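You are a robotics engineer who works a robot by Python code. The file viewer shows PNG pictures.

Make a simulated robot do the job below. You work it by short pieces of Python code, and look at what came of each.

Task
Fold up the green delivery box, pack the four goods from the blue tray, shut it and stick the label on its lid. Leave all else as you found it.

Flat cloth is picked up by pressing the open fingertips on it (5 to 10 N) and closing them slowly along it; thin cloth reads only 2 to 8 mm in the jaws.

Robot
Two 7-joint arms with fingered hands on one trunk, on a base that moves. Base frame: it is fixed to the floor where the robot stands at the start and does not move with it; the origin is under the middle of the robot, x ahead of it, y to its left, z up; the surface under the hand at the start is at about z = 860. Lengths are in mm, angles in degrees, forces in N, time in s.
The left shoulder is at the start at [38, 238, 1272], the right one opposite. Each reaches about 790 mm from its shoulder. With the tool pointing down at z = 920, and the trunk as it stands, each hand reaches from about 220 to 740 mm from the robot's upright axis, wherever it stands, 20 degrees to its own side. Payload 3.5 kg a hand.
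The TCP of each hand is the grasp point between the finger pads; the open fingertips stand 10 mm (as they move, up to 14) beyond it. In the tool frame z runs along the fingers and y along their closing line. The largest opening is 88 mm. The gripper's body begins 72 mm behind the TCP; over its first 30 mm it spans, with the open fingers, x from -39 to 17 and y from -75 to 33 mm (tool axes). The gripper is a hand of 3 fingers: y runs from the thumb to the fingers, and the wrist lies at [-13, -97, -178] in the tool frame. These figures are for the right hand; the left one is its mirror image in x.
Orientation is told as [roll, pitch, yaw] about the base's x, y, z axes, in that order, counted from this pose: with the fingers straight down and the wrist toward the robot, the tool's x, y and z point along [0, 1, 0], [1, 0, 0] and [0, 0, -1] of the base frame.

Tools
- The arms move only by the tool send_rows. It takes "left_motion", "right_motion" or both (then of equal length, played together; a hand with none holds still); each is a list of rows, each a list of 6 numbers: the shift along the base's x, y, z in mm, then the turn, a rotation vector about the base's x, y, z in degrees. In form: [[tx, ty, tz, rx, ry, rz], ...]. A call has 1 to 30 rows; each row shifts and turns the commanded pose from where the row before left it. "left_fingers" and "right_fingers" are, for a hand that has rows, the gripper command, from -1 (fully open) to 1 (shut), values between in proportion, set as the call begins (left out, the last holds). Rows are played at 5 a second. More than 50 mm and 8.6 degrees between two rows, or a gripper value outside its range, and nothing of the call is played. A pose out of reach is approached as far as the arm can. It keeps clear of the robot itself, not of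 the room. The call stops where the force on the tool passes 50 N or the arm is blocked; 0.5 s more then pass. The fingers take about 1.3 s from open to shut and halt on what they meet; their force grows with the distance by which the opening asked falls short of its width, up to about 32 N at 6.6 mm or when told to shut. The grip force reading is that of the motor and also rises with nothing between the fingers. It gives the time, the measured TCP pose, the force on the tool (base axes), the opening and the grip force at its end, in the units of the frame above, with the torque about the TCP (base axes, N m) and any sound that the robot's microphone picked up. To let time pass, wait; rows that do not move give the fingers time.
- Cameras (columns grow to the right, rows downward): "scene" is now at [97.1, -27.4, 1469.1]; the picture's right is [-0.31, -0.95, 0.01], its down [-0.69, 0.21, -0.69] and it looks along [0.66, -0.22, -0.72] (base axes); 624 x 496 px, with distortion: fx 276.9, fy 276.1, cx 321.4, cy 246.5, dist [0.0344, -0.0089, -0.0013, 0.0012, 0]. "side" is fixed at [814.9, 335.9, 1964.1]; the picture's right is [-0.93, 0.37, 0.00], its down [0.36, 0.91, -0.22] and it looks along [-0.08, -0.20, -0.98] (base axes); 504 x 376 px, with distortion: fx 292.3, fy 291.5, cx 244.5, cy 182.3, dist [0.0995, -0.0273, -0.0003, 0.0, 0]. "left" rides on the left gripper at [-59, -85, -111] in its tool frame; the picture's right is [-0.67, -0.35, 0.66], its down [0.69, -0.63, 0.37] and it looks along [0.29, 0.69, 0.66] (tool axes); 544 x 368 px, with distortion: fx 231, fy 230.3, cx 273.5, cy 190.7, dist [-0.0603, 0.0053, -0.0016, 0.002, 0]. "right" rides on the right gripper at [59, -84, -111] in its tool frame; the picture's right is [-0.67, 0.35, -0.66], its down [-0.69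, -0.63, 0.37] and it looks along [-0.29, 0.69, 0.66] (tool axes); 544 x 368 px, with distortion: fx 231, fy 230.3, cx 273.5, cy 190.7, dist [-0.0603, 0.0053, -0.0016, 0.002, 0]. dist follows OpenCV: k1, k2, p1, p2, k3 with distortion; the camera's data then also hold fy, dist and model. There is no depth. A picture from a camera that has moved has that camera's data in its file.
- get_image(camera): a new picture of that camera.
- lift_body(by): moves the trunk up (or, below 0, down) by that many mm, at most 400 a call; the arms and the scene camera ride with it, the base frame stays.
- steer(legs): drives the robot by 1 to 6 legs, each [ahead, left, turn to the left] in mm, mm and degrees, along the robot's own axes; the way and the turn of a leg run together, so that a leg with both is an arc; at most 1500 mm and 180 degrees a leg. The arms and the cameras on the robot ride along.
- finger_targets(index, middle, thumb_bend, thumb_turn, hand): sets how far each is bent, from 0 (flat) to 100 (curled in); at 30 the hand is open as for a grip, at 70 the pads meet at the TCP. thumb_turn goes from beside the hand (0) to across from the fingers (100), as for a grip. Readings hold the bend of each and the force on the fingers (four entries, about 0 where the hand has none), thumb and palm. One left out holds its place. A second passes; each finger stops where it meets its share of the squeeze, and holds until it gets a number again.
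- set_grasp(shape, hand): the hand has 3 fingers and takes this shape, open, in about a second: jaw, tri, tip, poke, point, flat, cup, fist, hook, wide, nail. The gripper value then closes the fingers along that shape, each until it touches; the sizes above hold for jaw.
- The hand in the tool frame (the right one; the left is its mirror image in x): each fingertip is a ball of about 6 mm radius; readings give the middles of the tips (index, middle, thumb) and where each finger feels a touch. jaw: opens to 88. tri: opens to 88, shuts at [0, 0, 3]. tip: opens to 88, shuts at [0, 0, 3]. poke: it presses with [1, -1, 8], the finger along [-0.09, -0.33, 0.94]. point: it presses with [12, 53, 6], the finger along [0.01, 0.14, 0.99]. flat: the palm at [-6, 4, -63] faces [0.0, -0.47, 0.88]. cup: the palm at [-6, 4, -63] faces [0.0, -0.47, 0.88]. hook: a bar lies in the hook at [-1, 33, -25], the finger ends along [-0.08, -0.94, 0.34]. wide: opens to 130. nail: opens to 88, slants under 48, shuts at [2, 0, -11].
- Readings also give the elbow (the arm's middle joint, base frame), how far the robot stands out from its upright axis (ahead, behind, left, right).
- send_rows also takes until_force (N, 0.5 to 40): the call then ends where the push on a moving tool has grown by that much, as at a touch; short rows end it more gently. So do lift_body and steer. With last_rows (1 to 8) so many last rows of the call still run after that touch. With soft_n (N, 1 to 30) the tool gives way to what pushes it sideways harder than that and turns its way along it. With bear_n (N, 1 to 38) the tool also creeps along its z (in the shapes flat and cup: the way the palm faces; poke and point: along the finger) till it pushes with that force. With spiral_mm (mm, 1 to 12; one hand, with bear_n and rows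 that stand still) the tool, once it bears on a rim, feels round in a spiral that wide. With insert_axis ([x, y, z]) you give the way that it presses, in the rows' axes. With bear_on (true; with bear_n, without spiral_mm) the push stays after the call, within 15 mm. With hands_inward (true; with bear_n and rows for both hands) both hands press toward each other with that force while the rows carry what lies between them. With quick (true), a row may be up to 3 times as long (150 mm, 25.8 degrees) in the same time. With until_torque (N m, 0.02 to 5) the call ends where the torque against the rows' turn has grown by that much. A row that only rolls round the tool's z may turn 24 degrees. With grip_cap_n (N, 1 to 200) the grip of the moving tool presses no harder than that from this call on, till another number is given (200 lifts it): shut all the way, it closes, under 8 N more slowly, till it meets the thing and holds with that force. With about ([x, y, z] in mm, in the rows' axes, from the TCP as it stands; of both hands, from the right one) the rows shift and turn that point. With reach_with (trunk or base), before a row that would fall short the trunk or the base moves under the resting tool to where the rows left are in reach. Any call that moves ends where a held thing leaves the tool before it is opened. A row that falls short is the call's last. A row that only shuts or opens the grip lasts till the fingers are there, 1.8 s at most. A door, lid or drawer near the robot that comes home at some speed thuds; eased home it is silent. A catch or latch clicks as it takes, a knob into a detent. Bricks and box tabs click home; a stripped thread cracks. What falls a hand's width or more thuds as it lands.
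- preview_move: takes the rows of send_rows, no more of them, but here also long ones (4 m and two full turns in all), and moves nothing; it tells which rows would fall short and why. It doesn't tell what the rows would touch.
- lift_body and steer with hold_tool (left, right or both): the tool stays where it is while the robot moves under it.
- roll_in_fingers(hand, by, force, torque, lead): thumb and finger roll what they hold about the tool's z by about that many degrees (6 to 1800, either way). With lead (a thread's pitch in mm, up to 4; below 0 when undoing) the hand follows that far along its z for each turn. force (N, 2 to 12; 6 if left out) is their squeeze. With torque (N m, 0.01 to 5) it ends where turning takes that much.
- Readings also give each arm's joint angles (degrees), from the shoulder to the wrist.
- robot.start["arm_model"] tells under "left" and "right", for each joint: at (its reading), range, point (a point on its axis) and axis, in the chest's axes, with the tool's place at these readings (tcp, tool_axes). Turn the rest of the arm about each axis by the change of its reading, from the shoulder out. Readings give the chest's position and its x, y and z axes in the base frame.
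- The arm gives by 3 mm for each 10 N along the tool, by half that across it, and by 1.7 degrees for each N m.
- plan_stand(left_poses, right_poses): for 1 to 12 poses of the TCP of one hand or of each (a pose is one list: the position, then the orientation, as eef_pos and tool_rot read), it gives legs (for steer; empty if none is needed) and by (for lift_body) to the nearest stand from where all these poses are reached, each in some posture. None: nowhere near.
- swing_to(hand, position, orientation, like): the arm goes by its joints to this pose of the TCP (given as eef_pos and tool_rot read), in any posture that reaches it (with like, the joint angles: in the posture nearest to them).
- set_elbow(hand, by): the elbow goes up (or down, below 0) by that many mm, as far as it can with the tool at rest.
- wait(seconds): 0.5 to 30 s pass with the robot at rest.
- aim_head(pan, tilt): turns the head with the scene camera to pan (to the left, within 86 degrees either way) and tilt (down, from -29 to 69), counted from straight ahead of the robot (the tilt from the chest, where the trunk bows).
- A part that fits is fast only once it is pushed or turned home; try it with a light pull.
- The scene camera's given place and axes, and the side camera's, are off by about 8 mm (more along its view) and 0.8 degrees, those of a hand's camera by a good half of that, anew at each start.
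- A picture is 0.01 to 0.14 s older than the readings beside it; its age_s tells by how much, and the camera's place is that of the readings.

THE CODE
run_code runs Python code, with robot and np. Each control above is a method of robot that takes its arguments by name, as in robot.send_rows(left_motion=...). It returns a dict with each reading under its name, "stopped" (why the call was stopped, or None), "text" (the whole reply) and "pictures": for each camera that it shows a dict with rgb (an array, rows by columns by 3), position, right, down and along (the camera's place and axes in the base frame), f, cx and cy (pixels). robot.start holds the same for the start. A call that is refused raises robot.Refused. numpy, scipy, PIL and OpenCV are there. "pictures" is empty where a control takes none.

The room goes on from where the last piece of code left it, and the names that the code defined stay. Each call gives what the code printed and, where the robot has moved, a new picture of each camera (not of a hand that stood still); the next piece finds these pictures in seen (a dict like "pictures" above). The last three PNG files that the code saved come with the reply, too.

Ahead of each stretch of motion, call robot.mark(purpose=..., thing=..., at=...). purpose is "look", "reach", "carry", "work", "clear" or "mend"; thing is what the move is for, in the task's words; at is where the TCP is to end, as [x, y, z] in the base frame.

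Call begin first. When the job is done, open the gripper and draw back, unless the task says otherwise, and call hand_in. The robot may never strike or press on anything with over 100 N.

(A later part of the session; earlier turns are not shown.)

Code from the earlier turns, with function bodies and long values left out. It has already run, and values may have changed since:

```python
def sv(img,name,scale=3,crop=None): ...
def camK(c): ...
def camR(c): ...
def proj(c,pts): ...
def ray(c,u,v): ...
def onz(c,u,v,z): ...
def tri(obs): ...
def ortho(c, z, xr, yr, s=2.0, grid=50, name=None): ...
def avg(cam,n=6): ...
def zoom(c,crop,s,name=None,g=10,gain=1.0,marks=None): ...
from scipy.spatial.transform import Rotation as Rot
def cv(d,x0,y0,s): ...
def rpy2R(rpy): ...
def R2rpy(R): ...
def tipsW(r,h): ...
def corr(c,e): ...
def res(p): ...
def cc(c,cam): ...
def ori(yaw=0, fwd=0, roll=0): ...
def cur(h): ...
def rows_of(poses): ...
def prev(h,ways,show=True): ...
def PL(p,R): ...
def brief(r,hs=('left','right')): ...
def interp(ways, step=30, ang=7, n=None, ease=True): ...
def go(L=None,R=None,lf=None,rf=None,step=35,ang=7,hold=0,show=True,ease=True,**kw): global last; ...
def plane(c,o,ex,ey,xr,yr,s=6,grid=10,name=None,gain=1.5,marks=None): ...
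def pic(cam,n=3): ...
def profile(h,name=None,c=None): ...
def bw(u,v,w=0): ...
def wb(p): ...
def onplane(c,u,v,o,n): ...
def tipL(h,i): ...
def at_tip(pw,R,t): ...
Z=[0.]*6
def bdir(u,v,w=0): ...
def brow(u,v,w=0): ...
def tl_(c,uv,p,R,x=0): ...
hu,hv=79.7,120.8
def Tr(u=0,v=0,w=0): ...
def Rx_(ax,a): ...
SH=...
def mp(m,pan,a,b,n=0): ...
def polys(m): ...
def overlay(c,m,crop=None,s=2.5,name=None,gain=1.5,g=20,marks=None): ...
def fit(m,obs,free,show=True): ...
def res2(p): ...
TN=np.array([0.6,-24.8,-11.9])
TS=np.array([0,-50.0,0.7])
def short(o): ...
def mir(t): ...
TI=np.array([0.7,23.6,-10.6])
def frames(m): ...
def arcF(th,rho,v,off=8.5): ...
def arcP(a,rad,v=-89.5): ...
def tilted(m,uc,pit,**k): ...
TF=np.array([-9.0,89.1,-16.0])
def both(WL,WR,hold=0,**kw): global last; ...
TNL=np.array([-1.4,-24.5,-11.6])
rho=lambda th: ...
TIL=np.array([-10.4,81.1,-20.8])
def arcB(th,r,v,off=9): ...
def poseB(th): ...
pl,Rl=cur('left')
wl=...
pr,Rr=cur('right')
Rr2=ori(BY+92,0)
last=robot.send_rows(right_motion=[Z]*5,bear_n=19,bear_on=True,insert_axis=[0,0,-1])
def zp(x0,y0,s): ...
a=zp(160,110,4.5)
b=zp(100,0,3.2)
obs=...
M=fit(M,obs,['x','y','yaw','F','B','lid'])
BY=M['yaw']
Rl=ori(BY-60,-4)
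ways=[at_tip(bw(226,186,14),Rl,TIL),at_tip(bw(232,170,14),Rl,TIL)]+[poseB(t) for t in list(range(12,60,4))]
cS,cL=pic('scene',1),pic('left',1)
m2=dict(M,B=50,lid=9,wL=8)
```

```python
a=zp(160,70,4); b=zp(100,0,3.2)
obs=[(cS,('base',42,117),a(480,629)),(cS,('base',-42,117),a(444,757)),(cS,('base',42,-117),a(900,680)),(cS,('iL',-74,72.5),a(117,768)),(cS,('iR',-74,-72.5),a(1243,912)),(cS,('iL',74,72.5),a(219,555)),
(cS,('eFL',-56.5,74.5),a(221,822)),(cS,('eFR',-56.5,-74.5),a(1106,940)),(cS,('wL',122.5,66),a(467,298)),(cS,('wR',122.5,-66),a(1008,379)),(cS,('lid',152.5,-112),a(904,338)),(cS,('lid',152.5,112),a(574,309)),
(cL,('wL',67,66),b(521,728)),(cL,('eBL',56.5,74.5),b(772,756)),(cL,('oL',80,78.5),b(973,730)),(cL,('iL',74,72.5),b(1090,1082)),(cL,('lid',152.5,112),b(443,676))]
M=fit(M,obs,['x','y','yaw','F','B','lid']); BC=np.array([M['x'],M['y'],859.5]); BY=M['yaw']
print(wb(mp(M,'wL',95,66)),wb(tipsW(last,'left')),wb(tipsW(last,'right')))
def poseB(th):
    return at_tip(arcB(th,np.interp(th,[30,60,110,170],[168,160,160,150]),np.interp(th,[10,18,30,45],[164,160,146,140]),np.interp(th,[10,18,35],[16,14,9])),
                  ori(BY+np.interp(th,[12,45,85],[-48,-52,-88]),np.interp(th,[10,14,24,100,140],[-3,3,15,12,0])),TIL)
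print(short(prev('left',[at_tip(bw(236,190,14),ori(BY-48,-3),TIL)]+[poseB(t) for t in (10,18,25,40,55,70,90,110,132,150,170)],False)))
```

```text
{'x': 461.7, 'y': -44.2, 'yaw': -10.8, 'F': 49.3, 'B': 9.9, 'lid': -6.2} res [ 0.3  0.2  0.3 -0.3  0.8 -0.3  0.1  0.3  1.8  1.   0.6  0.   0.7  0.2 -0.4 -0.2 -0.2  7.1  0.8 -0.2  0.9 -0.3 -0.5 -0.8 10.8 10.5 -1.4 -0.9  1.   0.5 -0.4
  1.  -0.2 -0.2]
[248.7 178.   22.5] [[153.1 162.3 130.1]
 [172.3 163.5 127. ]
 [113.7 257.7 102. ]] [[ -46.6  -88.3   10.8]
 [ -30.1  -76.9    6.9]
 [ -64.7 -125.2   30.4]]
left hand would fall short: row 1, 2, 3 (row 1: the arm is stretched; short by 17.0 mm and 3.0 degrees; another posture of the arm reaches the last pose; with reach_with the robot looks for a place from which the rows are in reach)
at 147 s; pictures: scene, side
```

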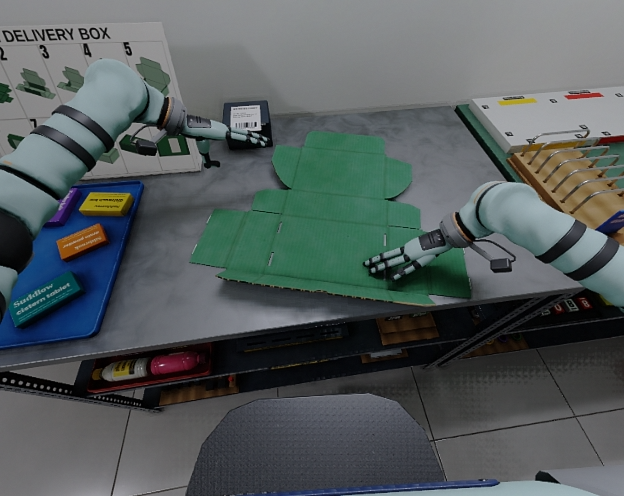

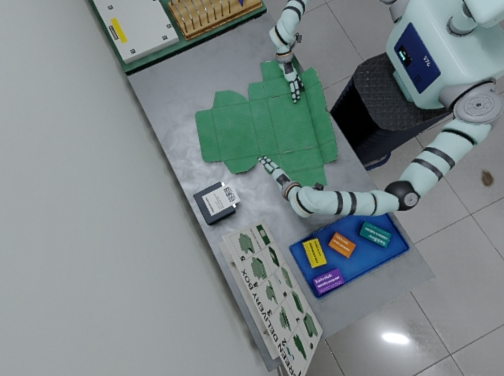

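```python
print(M)
print(BC,BY)
cs=pic('scene',6); cd=pic('side',6)
from PIL import Image
Image.fromarray(np.clip(cs['rgb'],0,255).astype(np.uint8)).resize((1248,992),Image.LANCZOS).save('s.png')
Image.fromarray(np.clip(cd['rgb'],0,255).astype(np.uint8)).resize((1260,940),Image.LANCZOS).save('d.png')
```

```text
{'F': 49.33916156471209, 'B': 9.890814536152233, 'eFL': 0, 'eFR': 0, 'eBL': 0, 'eBR': 0, 'oL': 0, 'oR': 0, 'sL': 0, 'sR': 0, 'iL': 0, 'iR': 0, 'lid': -6.212110870307209, 'tuck': 0, 'wL': 0, 'wR': 0, 'x': 461.6548442692249, 'y': -44.17279683627858, 'yaw': -10.847556046231016, 'z': 863}
[461.7 -44.2 859.5] -10.847556046231016
at 147 s; pictures: s.png, d.png
```

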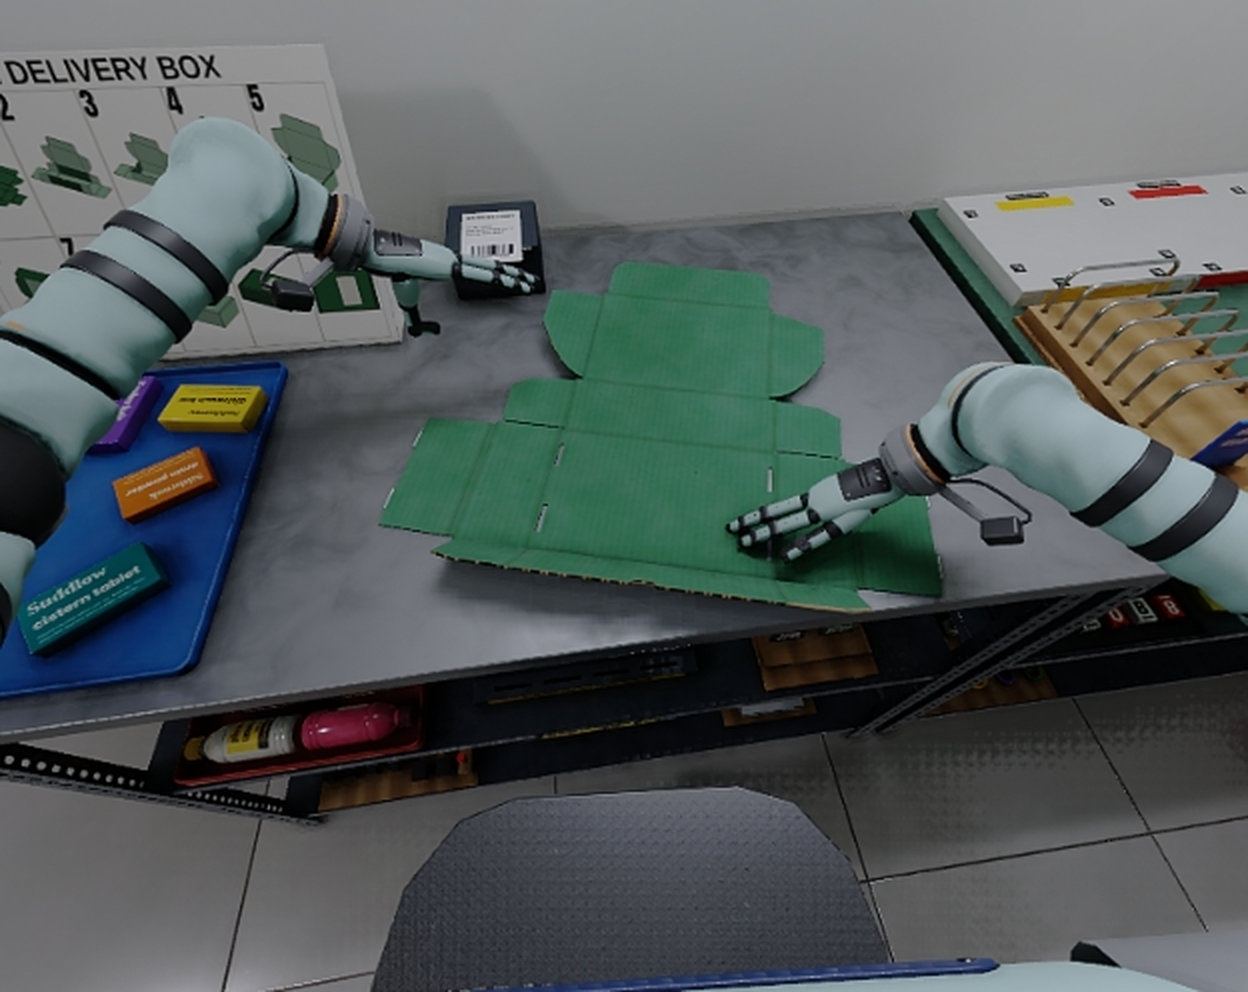

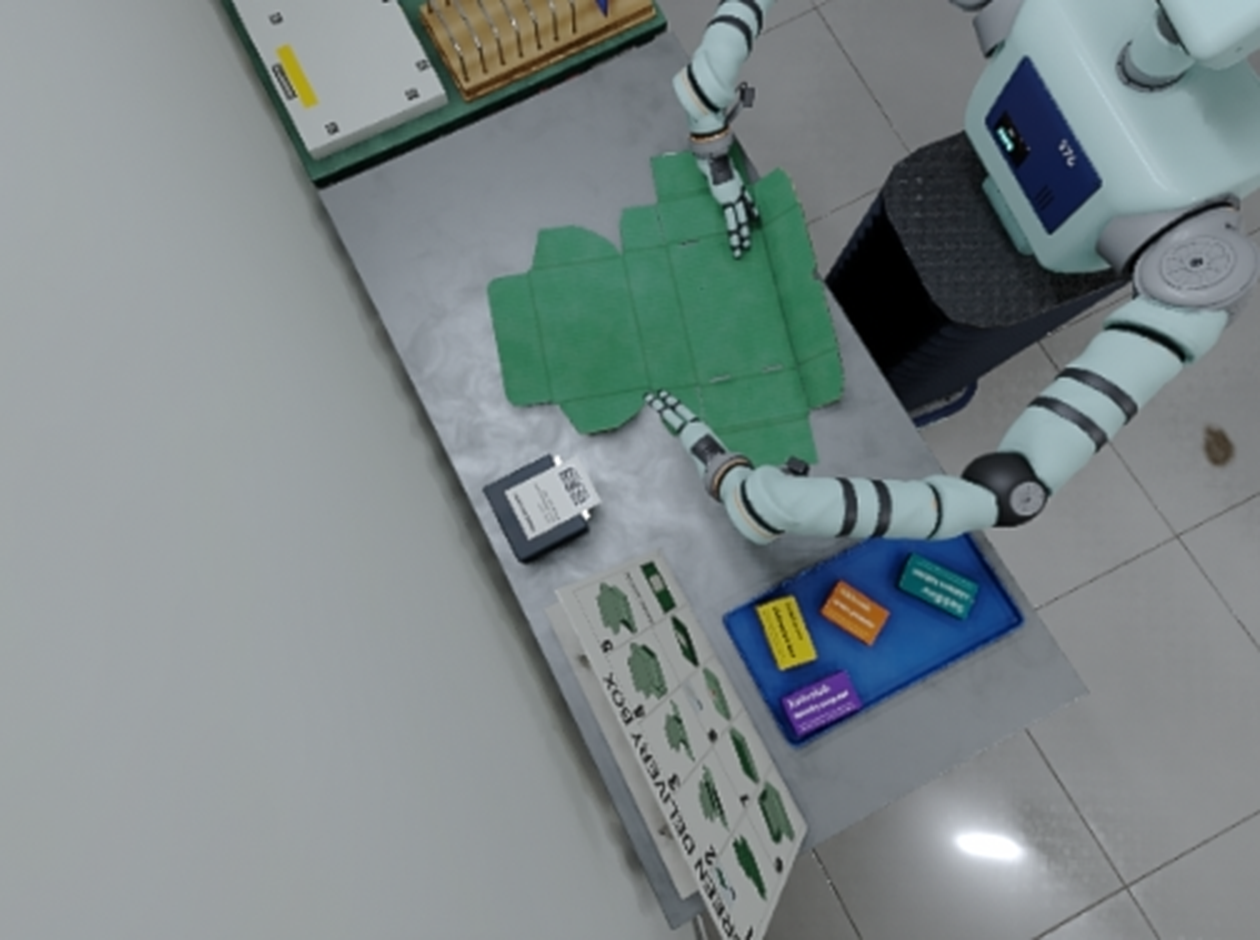

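```python
print(last['text'])
print(TN,TNL,TS,TI,TF,TIL)
M['lid']=0
overlay(cs,M,(170,110,490,320),4,'s.png',1.6)
overlay(cd,M,(180,50,350,200),7,'d.png',1.3)
```

```text
clock: 147.4
left_eef_pos: [629.9, 162.1, 954.9]
left_tool_rot: [0.2, -10.2, -73.9]
left_ft_force: [0.2, -0.2, -0.6]
left_torque: [-0.02, -0.04, 0.01]
left_gripper_width: 91.9
left_gripper_force: 0.0
left_shape: fingers
left_bend: [0.0, 0.0, 38.0, 100.0]
left_finger forces: [0.0, 0.0, 0.0, 0.1, 0.0, 0.0]
left_fingertips: [[-8.8, 81.2, -20.7], [8.9, 88.1, -16.2], [-0.7, -25.1, -11.2]]
left_joint angles: [70.0, 44.1, -41.4, 60.0, 127.5, -81.8, -32.4]
left_elbow: [333.9, 372.9, 1084.0]
right_eef_pos: [407.8, -203.3, 849.1]
right_tool_rot: [-0.3, -0.3, 89.0]
right_ft_force: [1.7, -4.5, 19.6]
right_still pressing with: 19
right_torque: [1.8, -0.19, -0.26]
right_gripper_width: 0.4
right_gripper_force: 0.1
right_shape: flat
right_bend: [0.0, 0.0, 70.0, 0.0]
right_finger forces: [0.0, 19.8, 0.0, 0.1, 0.0, 0.0]
right_fingertips: [[9.8, 81.1, -20.8], [-8.3, 89.5, -16.8], [33.9, 48.0, -40.7]]
right_touch: [-, [-9.4, 90.6, -14.0], -]
right_joint angles: [33.4, 61.1, -32.2, 111.2, 115.3, -80.6, -26.8]
right_elbow: [188.7, -480.3, 1020.7]
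left joints allow a turn about the tool's z of: [30.0, -180.0]
trunk travel left (down, up): [-228.0, 226.0]
robot x, y, heading: [-0.6, -1.3, 0.0]
stands out: [670.0, 230.0, 446.0, 557.0]
chest position: [14.0, -0.2, 1151.1]
chest axes: [[0.9905, 0.0001, -0.1378], [0.0, 1.0, 0.0004], [0.1378, -0.0004, 0.9905]]
head pan, tilt: [-3.0, 48.1]
[  0.6 -24.8 -11.9] [ -1.4 -24.5 -11.6] [  0.  -50.    0.7] [  0.7  23.6 -10.6] [ -9.   89.1 -16. ] [-10.4  81.1 -20.8]
at 147 s; pictures: s.png, d.png
```

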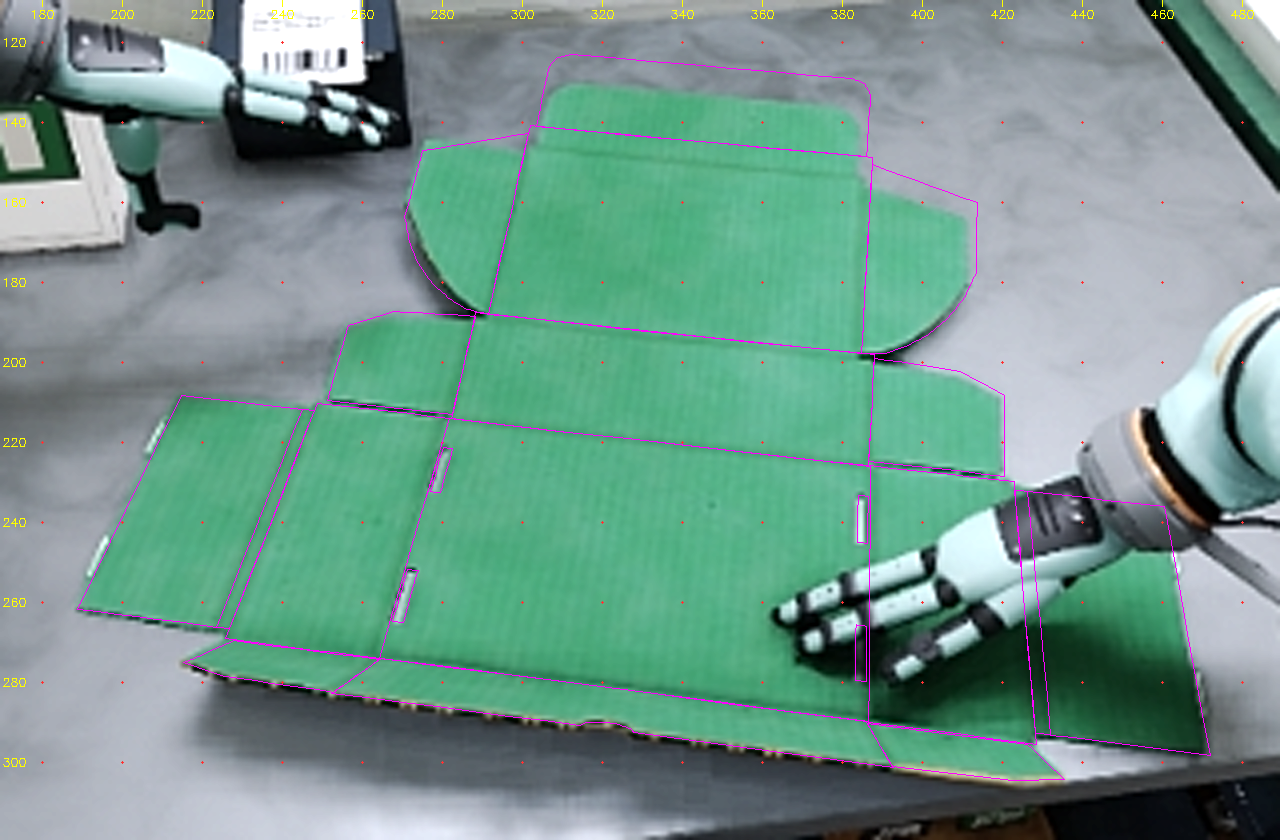

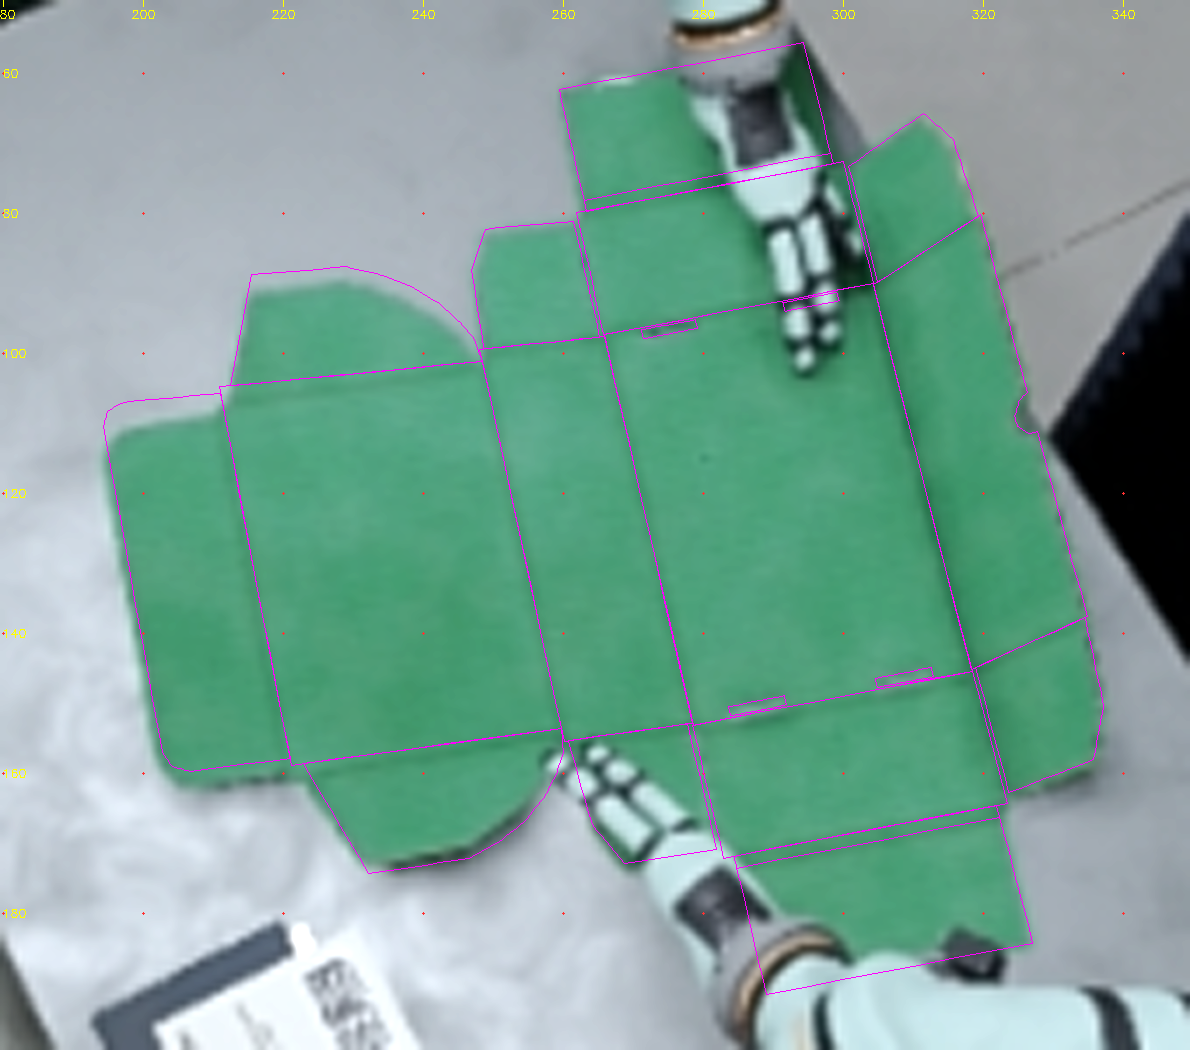

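```python
print(SH)
zoom(cs,(262,120,422,225),8,'s.png',10,1.6)
zoom(cd,(188,78,288,182),11,'d.png',10,1.3)
cl=pic('left',6); zoom(cl,(0,0,544,368),2.3,'l.png',40,1.3);
```

```text
{'base': [(-79.7, -120.8), (79.7, -120.8), (79.7, 120.8), (-79.7, 120.8)], 'F': [(0, -119.6), (-74.5, -119.6), (-74.5, -11.6), (-69, -10), (-64, -3), (-64, 3), (-69, 10), (-74.5, 11.6), (-74.5, 119.6), (0, 119.6)], 'B': [(0, -119.6), (75.3, -119.6), (75.3, 119.6), (0, 119.6)], 'lid': [(0, -112), (152.5, -112), (152.5, 112), (0, 112)], 'tuck': [(0, -108), (54, -108), (63, -104), (67, -95), (67, 95), (63, 104), (54, 108), (0, 108)], 'eFL': [(-3, 0), (-73, 0), (-70, 49.5), (-56.5, 74.5), (-3, 74.5)], 'eBL': [(3, 0), (73, 0), (70, 49.5), (56.5, 74.5), (3, 74.5)], 'oL': [(-80, 0), (80, 0), (80, 78.5), (-80, 78.5)], 'sL': [(-74, 0), (74, 0), (74, 7), (-74, 7)], 'iL': [(-74, 0), (74, 0), (74, 72.5), (-74, 72.5)], 'wL': [(0, 0), (2, 14), (8, 25), (18, 38), (32, 50), (48, 59), (67, 66), (122.5, 66), (146, 0)], 'eFR': [(-3, 0), (-73, 0), (-70, -49.5), (-56.5, -74.5), (-3, -74.5)], 'eBR': [(3, 0), (73, 0), (70, -49.5), (56.5, -74.5), (3, -74.5)], 'oR': [(-80, 0), (80, 0), (80, -78.5), (-80, -78.5)], 'sR': [(-74, 0), (74, 0), (74, -7), (-74, -7)], 'iR': [(-74, 0), (74, 0), (74, -72.5), (-74, -72.5)], 'wR': [(0, 0), (2, -14), (8, -25), (18, -38), (32, -50), (48, -59), (67, -66), (122.5, -66), (146, 0)]}
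(m)
at 147 s; pictures: s.png, d.png, l.png
```

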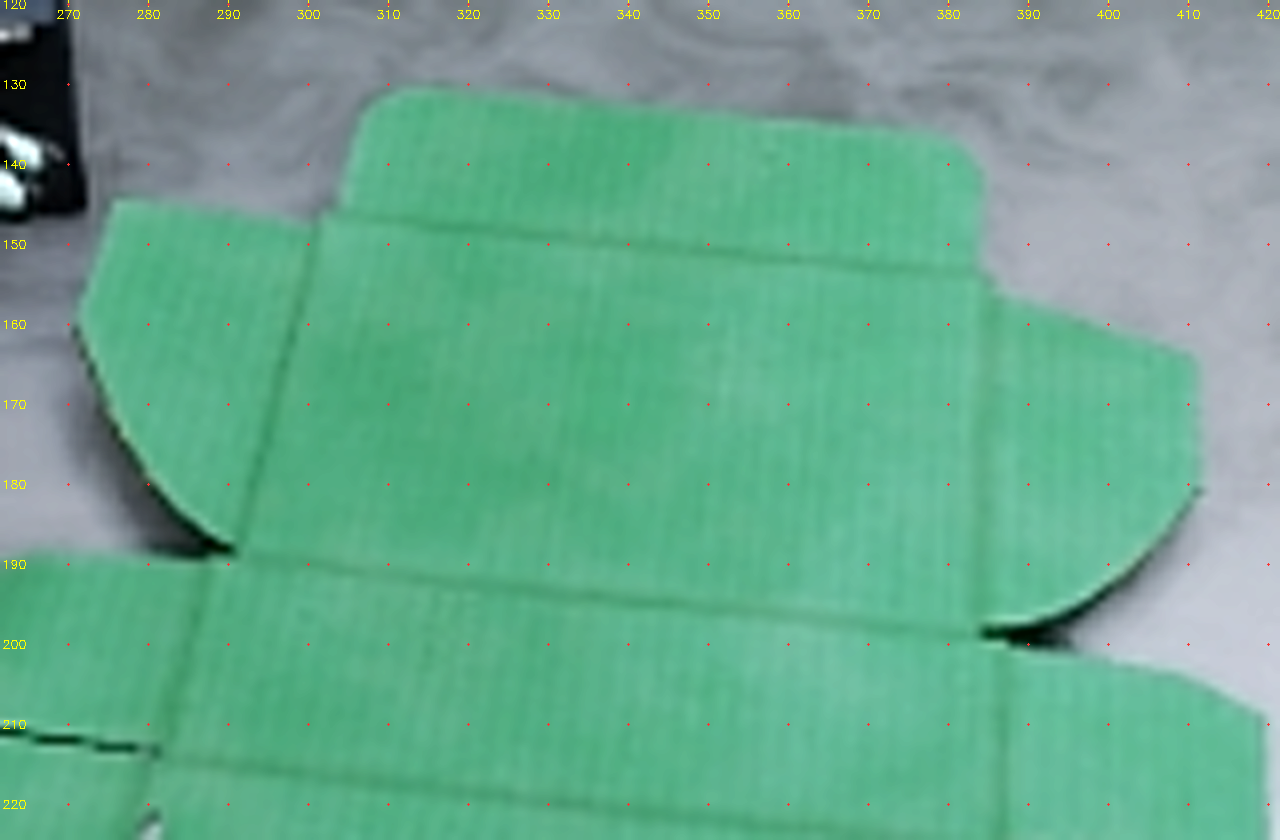

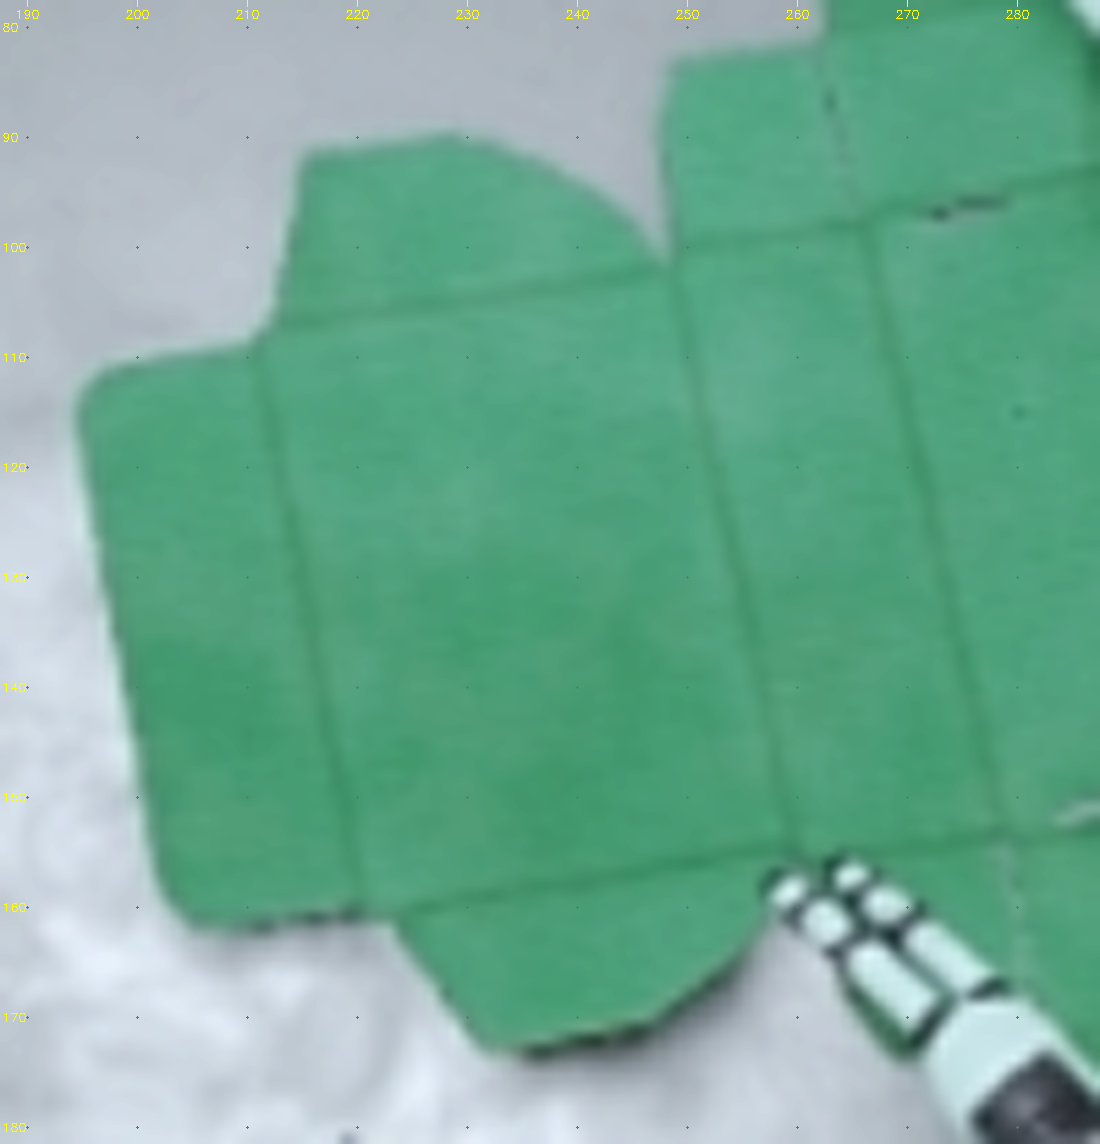

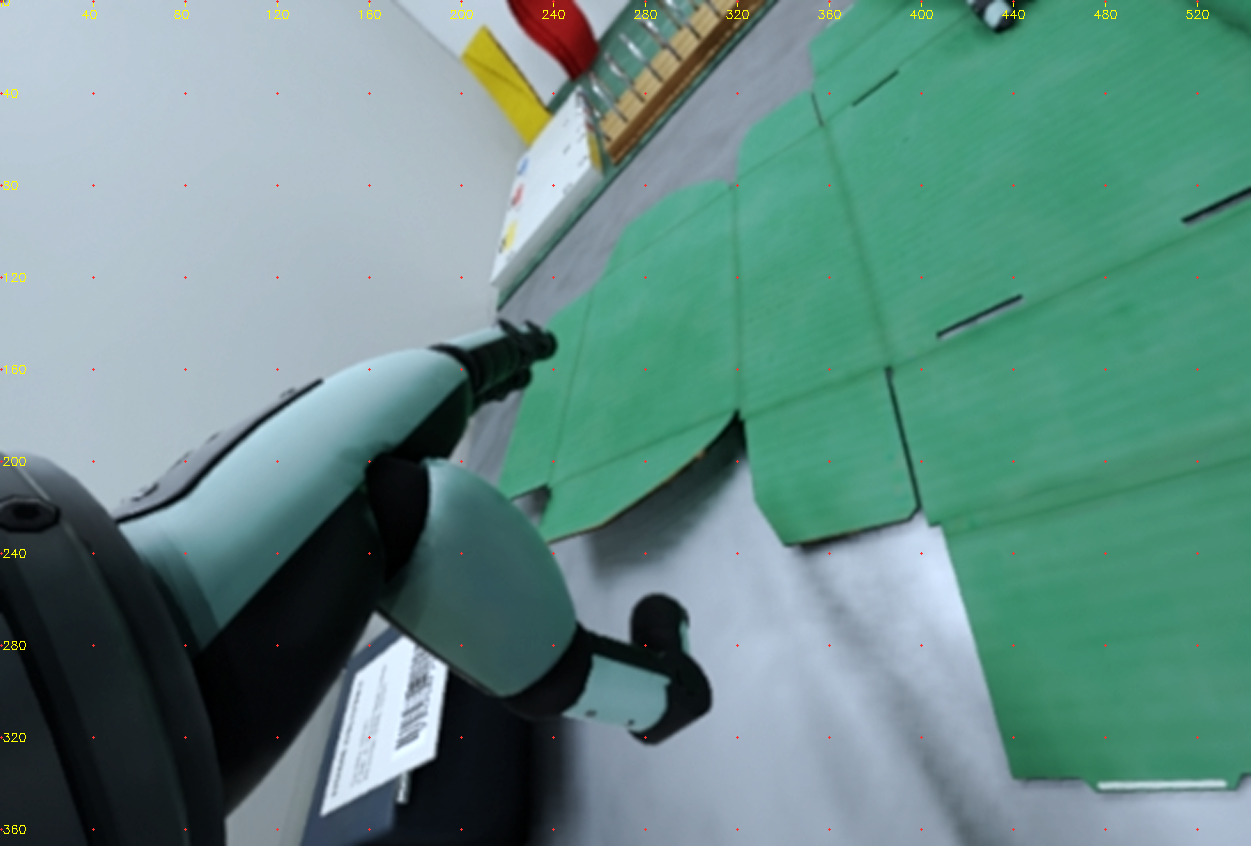

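```python
a=zp(262,120,8); b=zp(188,78,11); l=zp(0,0,2.3)
obs=[(cs,('wL',122.5,66),a(113,199)),(cs,('wL',67,66),a(77,320)),(cs,('lid',152.5,112),a(322,211)),(cs,('lid',152.5,-112),a(990,275)),
(cs,('wR',122.5,-66),a(1198,355)),(cs,('wR',67,-66),a(1200,488)),(cs,('lid',0,112),a(238,552)),(cs,('lid',0,-112),a(980,632)),(cs,('base',79.7,120.8),a(160,752)),
(cd,('wR',122.5,-66),b(303,154)),(cd,('wR',67,-66),b(463,130)),(cd,('wL',122.5,66),b(480,1050)),(cd,('wL',67,66),b(655,1018)),(cd,('lid',152.5,112),b(365,920)),(cd,('lid',152.5,-112),b(258,330)),
(cd,('lid',0,-112),b(670,267)),(cd,('base',79.7,-120.8),b(866,218)),(cd,('base',79.7,120.8),b(1003,835)),
(cl,('wL',122.5,66),l(549,542)),(cl,('wL',67,66),l(603,525)),(cl,('lid',0,112),l(738,410)),(cl,('lid',152.5,112),l(547,487)),(cl,('base',79.7,120.8),l(888,367)),(cl,('lid',0,-112),l(730,183)),(cl,('eBL',3,74.5),l(917,512)),(cl,('eBL',56.5,74.5),l(786,546))]
M2=fit(M,obs,['x','y','yaw','B','lid','wL','wR'])
for q in [('wL',122.5,66),('wL',67,66),('wL',95,33),('wL',95,0),('wR',122.5,-66),('lid',152.5,0),('tuck',67,0),('eBL',56.5,74.5)]: print(q,np.round(wb(mp(M2,*q)),1),np.round(mp(M2,*q),1))
overlay(cl,M2,None,2.3,'l.png',1.3,40); overlay(cs,M2,(170,110,490,320),4,'s.png',1.6);
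```

```text
{'x': 462.7, 'y': -44.6, 'yaw': -10.6, 'B': 7.4, 'lid': -2.9, 'wL': 20.4, 'wR': -1.4} res [ 0.5 -0.   0.2 -0.   0.5  0.1  0.8 -0.3  0.3  0.5  0.5 -0.1  0.4  0.2  0.4 -0.3  0.4  0.4 -0.2 -0.2 -1.1  0.   0.6 -0.  -0.8  0.3  0.1 -0.6 -0.6 -0.3 -0.5
 -0.1 -0.8  0.1 -0.3 -0.3 -7.4  2.6 -0.3  0.3  0.7 -0.7  0.4  0.2  1.4  0.2  1.4  2.8  1.1  1.4 -1.2 -0.7]
('wL', 122.5, 66) [275.2 174.6  45.7] [764.8  75.6 905.2]
('wL', 67, 66) [219.8 174.4  41.4] [710.4  85.8 900.9]
('wL', 95, 33) [248.8 143.6  32.1] [733.   50.1 891.6]
('wL', 95, 0) [249.8 112.7  20.7] [728.2  19.5 880.2]
('wR', 122.5, -66) [ 278.4 -177.2   21.2] [ 701.8 -270.6  880.7]
('lid', 152.5, 0) [307.5   0.9  25.2] [ 763.9 -101.2  884.7]
('tuck', 67, 0) [374.3   1.1  30.4] [ 829.5 -113.5  889.9]
('eBL', 56.5, 74.5) [136.1 194.4  10.8] [631.9 121.1 870.3]
at 147 s; pictures: l.png, s.png
```

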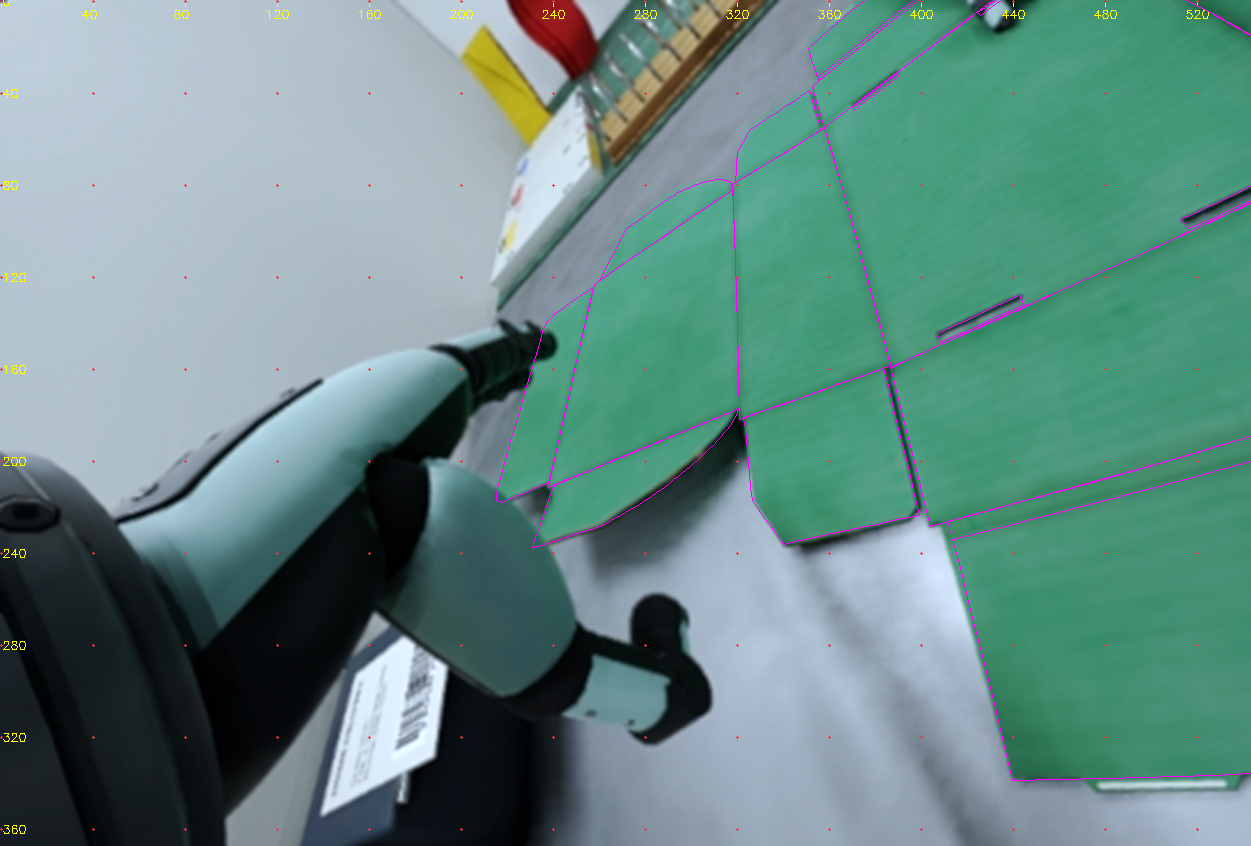

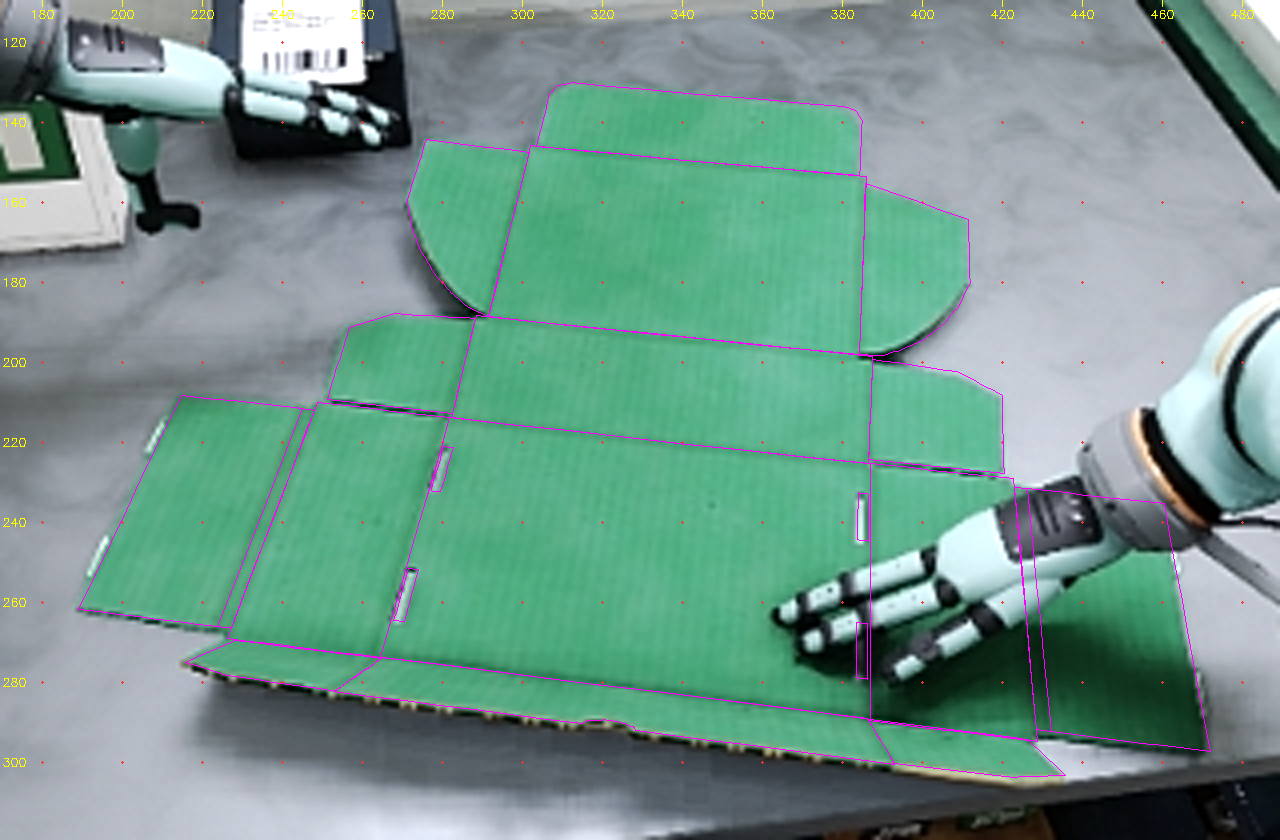

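```python
M=M2; BC=np.array([M['x'],M['y'],859.5]); BY=M['yaw']
am=robot.start['arm_model']
import json
print(json.dumps(am)[:3500])
print([k for k in last.keys()])
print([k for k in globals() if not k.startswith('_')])
```

```text
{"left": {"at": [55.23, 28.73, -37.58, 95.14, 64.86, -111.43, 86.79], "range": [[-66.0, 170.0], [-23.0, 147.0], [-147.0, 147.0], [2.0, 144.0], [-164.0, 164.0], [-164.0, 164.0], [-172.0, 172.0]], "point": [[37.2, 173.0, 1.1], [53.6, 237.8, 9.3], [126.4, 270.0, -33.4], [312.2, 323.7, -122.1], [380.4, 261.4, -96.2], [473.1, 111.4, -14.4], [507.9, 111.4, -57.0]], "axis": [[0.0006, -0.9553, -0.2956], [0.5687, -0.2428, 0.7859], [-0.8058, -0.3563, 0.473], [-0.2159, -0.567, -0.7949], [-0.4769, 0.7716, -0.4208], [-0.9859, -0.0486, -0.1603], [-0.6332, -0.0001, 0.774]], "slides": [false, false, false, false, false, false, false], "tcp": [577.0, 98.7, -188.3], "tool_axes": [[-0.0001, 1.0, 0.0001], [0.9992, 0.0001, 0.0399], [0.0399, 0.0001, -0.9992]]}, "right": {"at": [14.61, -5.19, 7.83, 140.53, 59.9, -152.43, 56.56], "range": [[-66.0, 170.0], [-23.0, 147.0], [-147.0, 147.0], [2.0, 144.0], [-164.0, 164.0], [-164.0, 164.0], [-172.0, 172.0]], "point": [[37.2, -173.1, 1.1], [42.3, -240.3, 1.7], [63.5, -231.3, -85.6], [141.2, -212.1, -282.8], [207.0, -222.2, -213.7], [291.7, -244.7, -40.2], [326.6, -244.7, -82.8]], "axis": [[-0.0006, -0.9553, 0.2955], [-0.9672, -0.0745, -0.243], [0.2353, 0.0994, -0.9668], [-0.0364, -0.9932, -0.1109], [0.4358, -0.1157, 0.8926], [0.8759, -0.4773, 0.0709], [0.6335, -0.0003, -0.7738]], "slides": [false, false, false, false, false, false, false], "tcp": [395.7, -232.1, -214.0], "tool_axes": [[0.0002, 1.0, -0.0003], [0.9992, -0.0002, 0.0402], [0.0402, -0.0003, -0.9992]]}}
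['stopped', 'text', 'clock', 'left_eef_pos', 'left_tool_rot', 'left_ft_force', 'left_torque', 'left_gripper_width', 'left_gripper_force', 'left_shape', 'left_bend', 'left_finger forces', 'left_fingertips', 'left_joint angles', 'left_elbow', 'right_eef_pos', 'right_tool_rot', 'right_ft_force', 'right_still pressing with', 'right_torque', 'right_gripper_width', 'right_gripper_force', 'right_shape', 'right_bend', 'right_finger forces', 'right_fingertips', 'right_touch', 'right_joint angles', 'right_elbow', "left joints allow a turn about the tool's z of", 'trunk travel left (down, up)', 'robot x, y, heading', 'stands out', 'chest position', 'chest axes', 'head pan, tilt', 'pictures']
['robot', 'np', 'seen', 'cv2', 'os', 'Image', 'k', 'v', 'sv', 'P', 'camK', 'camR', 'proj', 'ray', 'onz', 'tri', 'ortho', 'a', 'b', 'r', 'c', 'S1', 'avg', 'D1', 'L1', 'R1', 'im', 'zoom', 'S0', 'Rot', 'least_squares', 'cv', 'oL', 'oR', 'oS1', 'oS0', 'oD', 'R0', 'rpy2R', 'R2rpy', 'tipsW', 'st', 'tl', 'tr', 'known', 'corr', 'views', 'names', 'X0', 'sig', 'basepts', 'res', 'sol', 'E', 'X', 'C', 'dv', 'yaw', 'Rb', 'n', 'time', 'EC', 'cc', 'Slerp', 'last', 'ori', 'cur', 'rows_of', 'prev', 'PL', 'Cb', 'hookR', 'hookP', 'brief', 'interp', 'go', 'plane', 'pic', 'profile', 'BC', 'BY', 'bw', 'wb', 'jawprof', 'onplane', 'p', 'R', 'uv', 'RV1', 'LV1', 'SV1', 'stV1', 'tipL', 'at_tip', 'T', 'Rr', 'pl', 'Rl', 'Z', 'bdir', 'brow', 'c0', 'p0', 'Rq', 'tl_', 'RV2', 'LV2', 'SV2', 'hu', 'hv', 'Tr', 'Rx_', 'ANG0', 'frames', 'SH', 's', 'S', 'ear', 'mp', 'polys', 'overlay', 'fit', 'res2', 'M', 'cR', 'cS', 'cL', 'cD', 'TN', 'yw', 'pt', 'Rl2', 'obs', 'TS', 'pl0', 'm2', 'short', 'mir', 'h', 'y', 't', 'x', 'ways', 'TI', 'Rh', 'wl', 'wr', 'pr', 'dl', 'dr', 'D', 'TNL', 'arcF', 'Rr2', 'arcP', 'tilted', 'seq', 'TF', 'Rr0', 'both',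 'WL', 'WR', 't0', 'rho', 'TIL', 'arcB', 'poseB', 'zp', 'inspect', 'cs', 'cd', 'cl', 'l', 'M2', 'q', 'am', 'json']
at 147 s; pictures: none, as the robot has not moved
```

```python
print(robot.start['chest position'],robot.start['chest axes'],robot.start['trunk travel left (down, up)'])
AM={h:{k:np.array(v,float) for k,v in am[h].items() if k!='slides'} for h in am}
def rv(a,t):
    K=np.array([[0,-a[2],a[1]],[a[2],0,-a[0]],[-a[1],a[0],0]]); return np.eye(3)+np.sin(t)*K+(1-np.cos(t))*K@K
def chest(r=None):
    r=r or last; return np.array(r['chest position'],float),np.array(r['chest axes'],float).T
def fk(h,q,ch=None):
    A=AM[h]; cp,cR=ch or chest(); R=cR.copy(); t=cp.copy(); pts=[];axs=[]
    for i in range(7):
        a=A['axis'][i]/np.linalg.norm(A['axis'][i]); p=A['point'][i]; pts.append(R@p+t); axs.append(R@a)
        Ri=rv(a,np.radians(q[i]-A['at'][i])); t=t+R@(p-Ri@p); R=R@Ri
    return R@A['tcp']+t, R@A['tool_axes'].T, np.array(pts), np.array(axs)
for h in('left','right'):
    p,R,pts,_=fk(h,last[h+'_joint angles']); print(h,np.round(p,1),cur(h)[0],np.round(np.degrees(Rot.from_matrix(R@cur(h)[1].T).magnitude()),2),np.round(pts).tolist())
    print(' pts in tool',np.round((pts[4:]-p)@R).tolist())
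def ik(h,p,R,q0,ch=None,it=60,ez=None):
    q=np.array(q0,float); lo,hi=AM[h]['range'].T
    for _ in range(it):
        pp,RR,pts,axs=fk(h,q,ch); e=np.r_[p-pp,200*Rot.from_matrix(R@RR.T).as_rotvec()]
        J=np.vstack([np.cross(axs,pp-pts).T,200*axs.T])
        if ez is not None:
            Je=np.cross(axs,pts[3]-pts)[:,2].copy(); Je[3:]=0; J=np.vstack([J,0.05*Je]); e=np.r_[e,0.05*(ez-pts[3,2])]
        w=np.ones(7)
        for k in range(3):
            Jw=J*w; dq=np.degrees(w*(Jw.T@np.linalg.solve(Jw@Jw.T+25*np.eye(len(e)),e)))
            bad=((q+dq>hi-2)&(dq>0))|((q+dq<lo+2)&(dq<0))
            if not (bad&(w>0)).any(): break
            w[bad]=0
        dq*=min(1,12/(np.abs(dq).max()+1e-9)); q=np.clip(q+dq,lo+2,hi-2)
        if np.linalg.norm(e[:6])<0.3 and (ez is None or np.abs(dq).max()<.05): break
    pp,RR,pts,axs=fk(h,q,ch)
    return q,np.linalg.norm(p-pp),np.degrees(Rot.from_matrix(R@RR.T).magnitude()),pts
def track(h,ways,ch=None,q0=None,show=True,ez=None):
    q=q0 if q0 is not None else last[h+'_joint angles']; out=[]
    for p,R in ways:
        q,ep,er,pts=ik(h,np.array(p,float),R,q,ch,ez=ez); out.append((q,ep,er,pts))
        if show: print(np.round(p).astype(int),'q',np.round(q).astype(int),'err %.0f %.1f'%(ep,er),'elb',np.round(pts[3]).astype(int),'wr',np.round(pts[5]).astype(int))
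    return out
```

```text
[-16.4, 0.4, 1264.7] [[0.9993, 0.0, -0.0387], [0.0, 1.0, 0.0], [0.0387, 0.0, 0.9993]] [-340.0, 115.0]
left [628.1 161.9 957.6] [629.9 162.1 954.9] 0.12 [[51.0, 173.0, 1147.0], [71.0, 236.0, 1157.0], [144.0, 283.0, 1133.0], [332.0, 372.0, 1085.0], [427.0, 361.0, 1087.0], [605.0, 287.0, 1116.0], [616.0, 248.0, 1078.0]]
 pts in tool [[-137.0, -220.0, -172.0], [13.0, -97.0, -178.0], [13.0, -64.0, -134.0]]
right [ 406.8 -203.8  850.1] [ 407.8 -203.3  849.1] 0.07 [[51.0, -173.0, 1147.0], [62.0, -240.0, 1149.0], [93.0, -316.0, 1111.0], [192.0, -481.0, 1019.0], [276.0, -436.0, 1014.0], [417.0, -302.0, 1027.0], [417.0, -269.0, 984.0]]
 pts in tool [[125.0, -234.0, -166.0], [-13.0, -97.0, -178.0], [-13.0, -64.0, -134.0]]
at 147 s; pictures: none, as the robot has not moved
```

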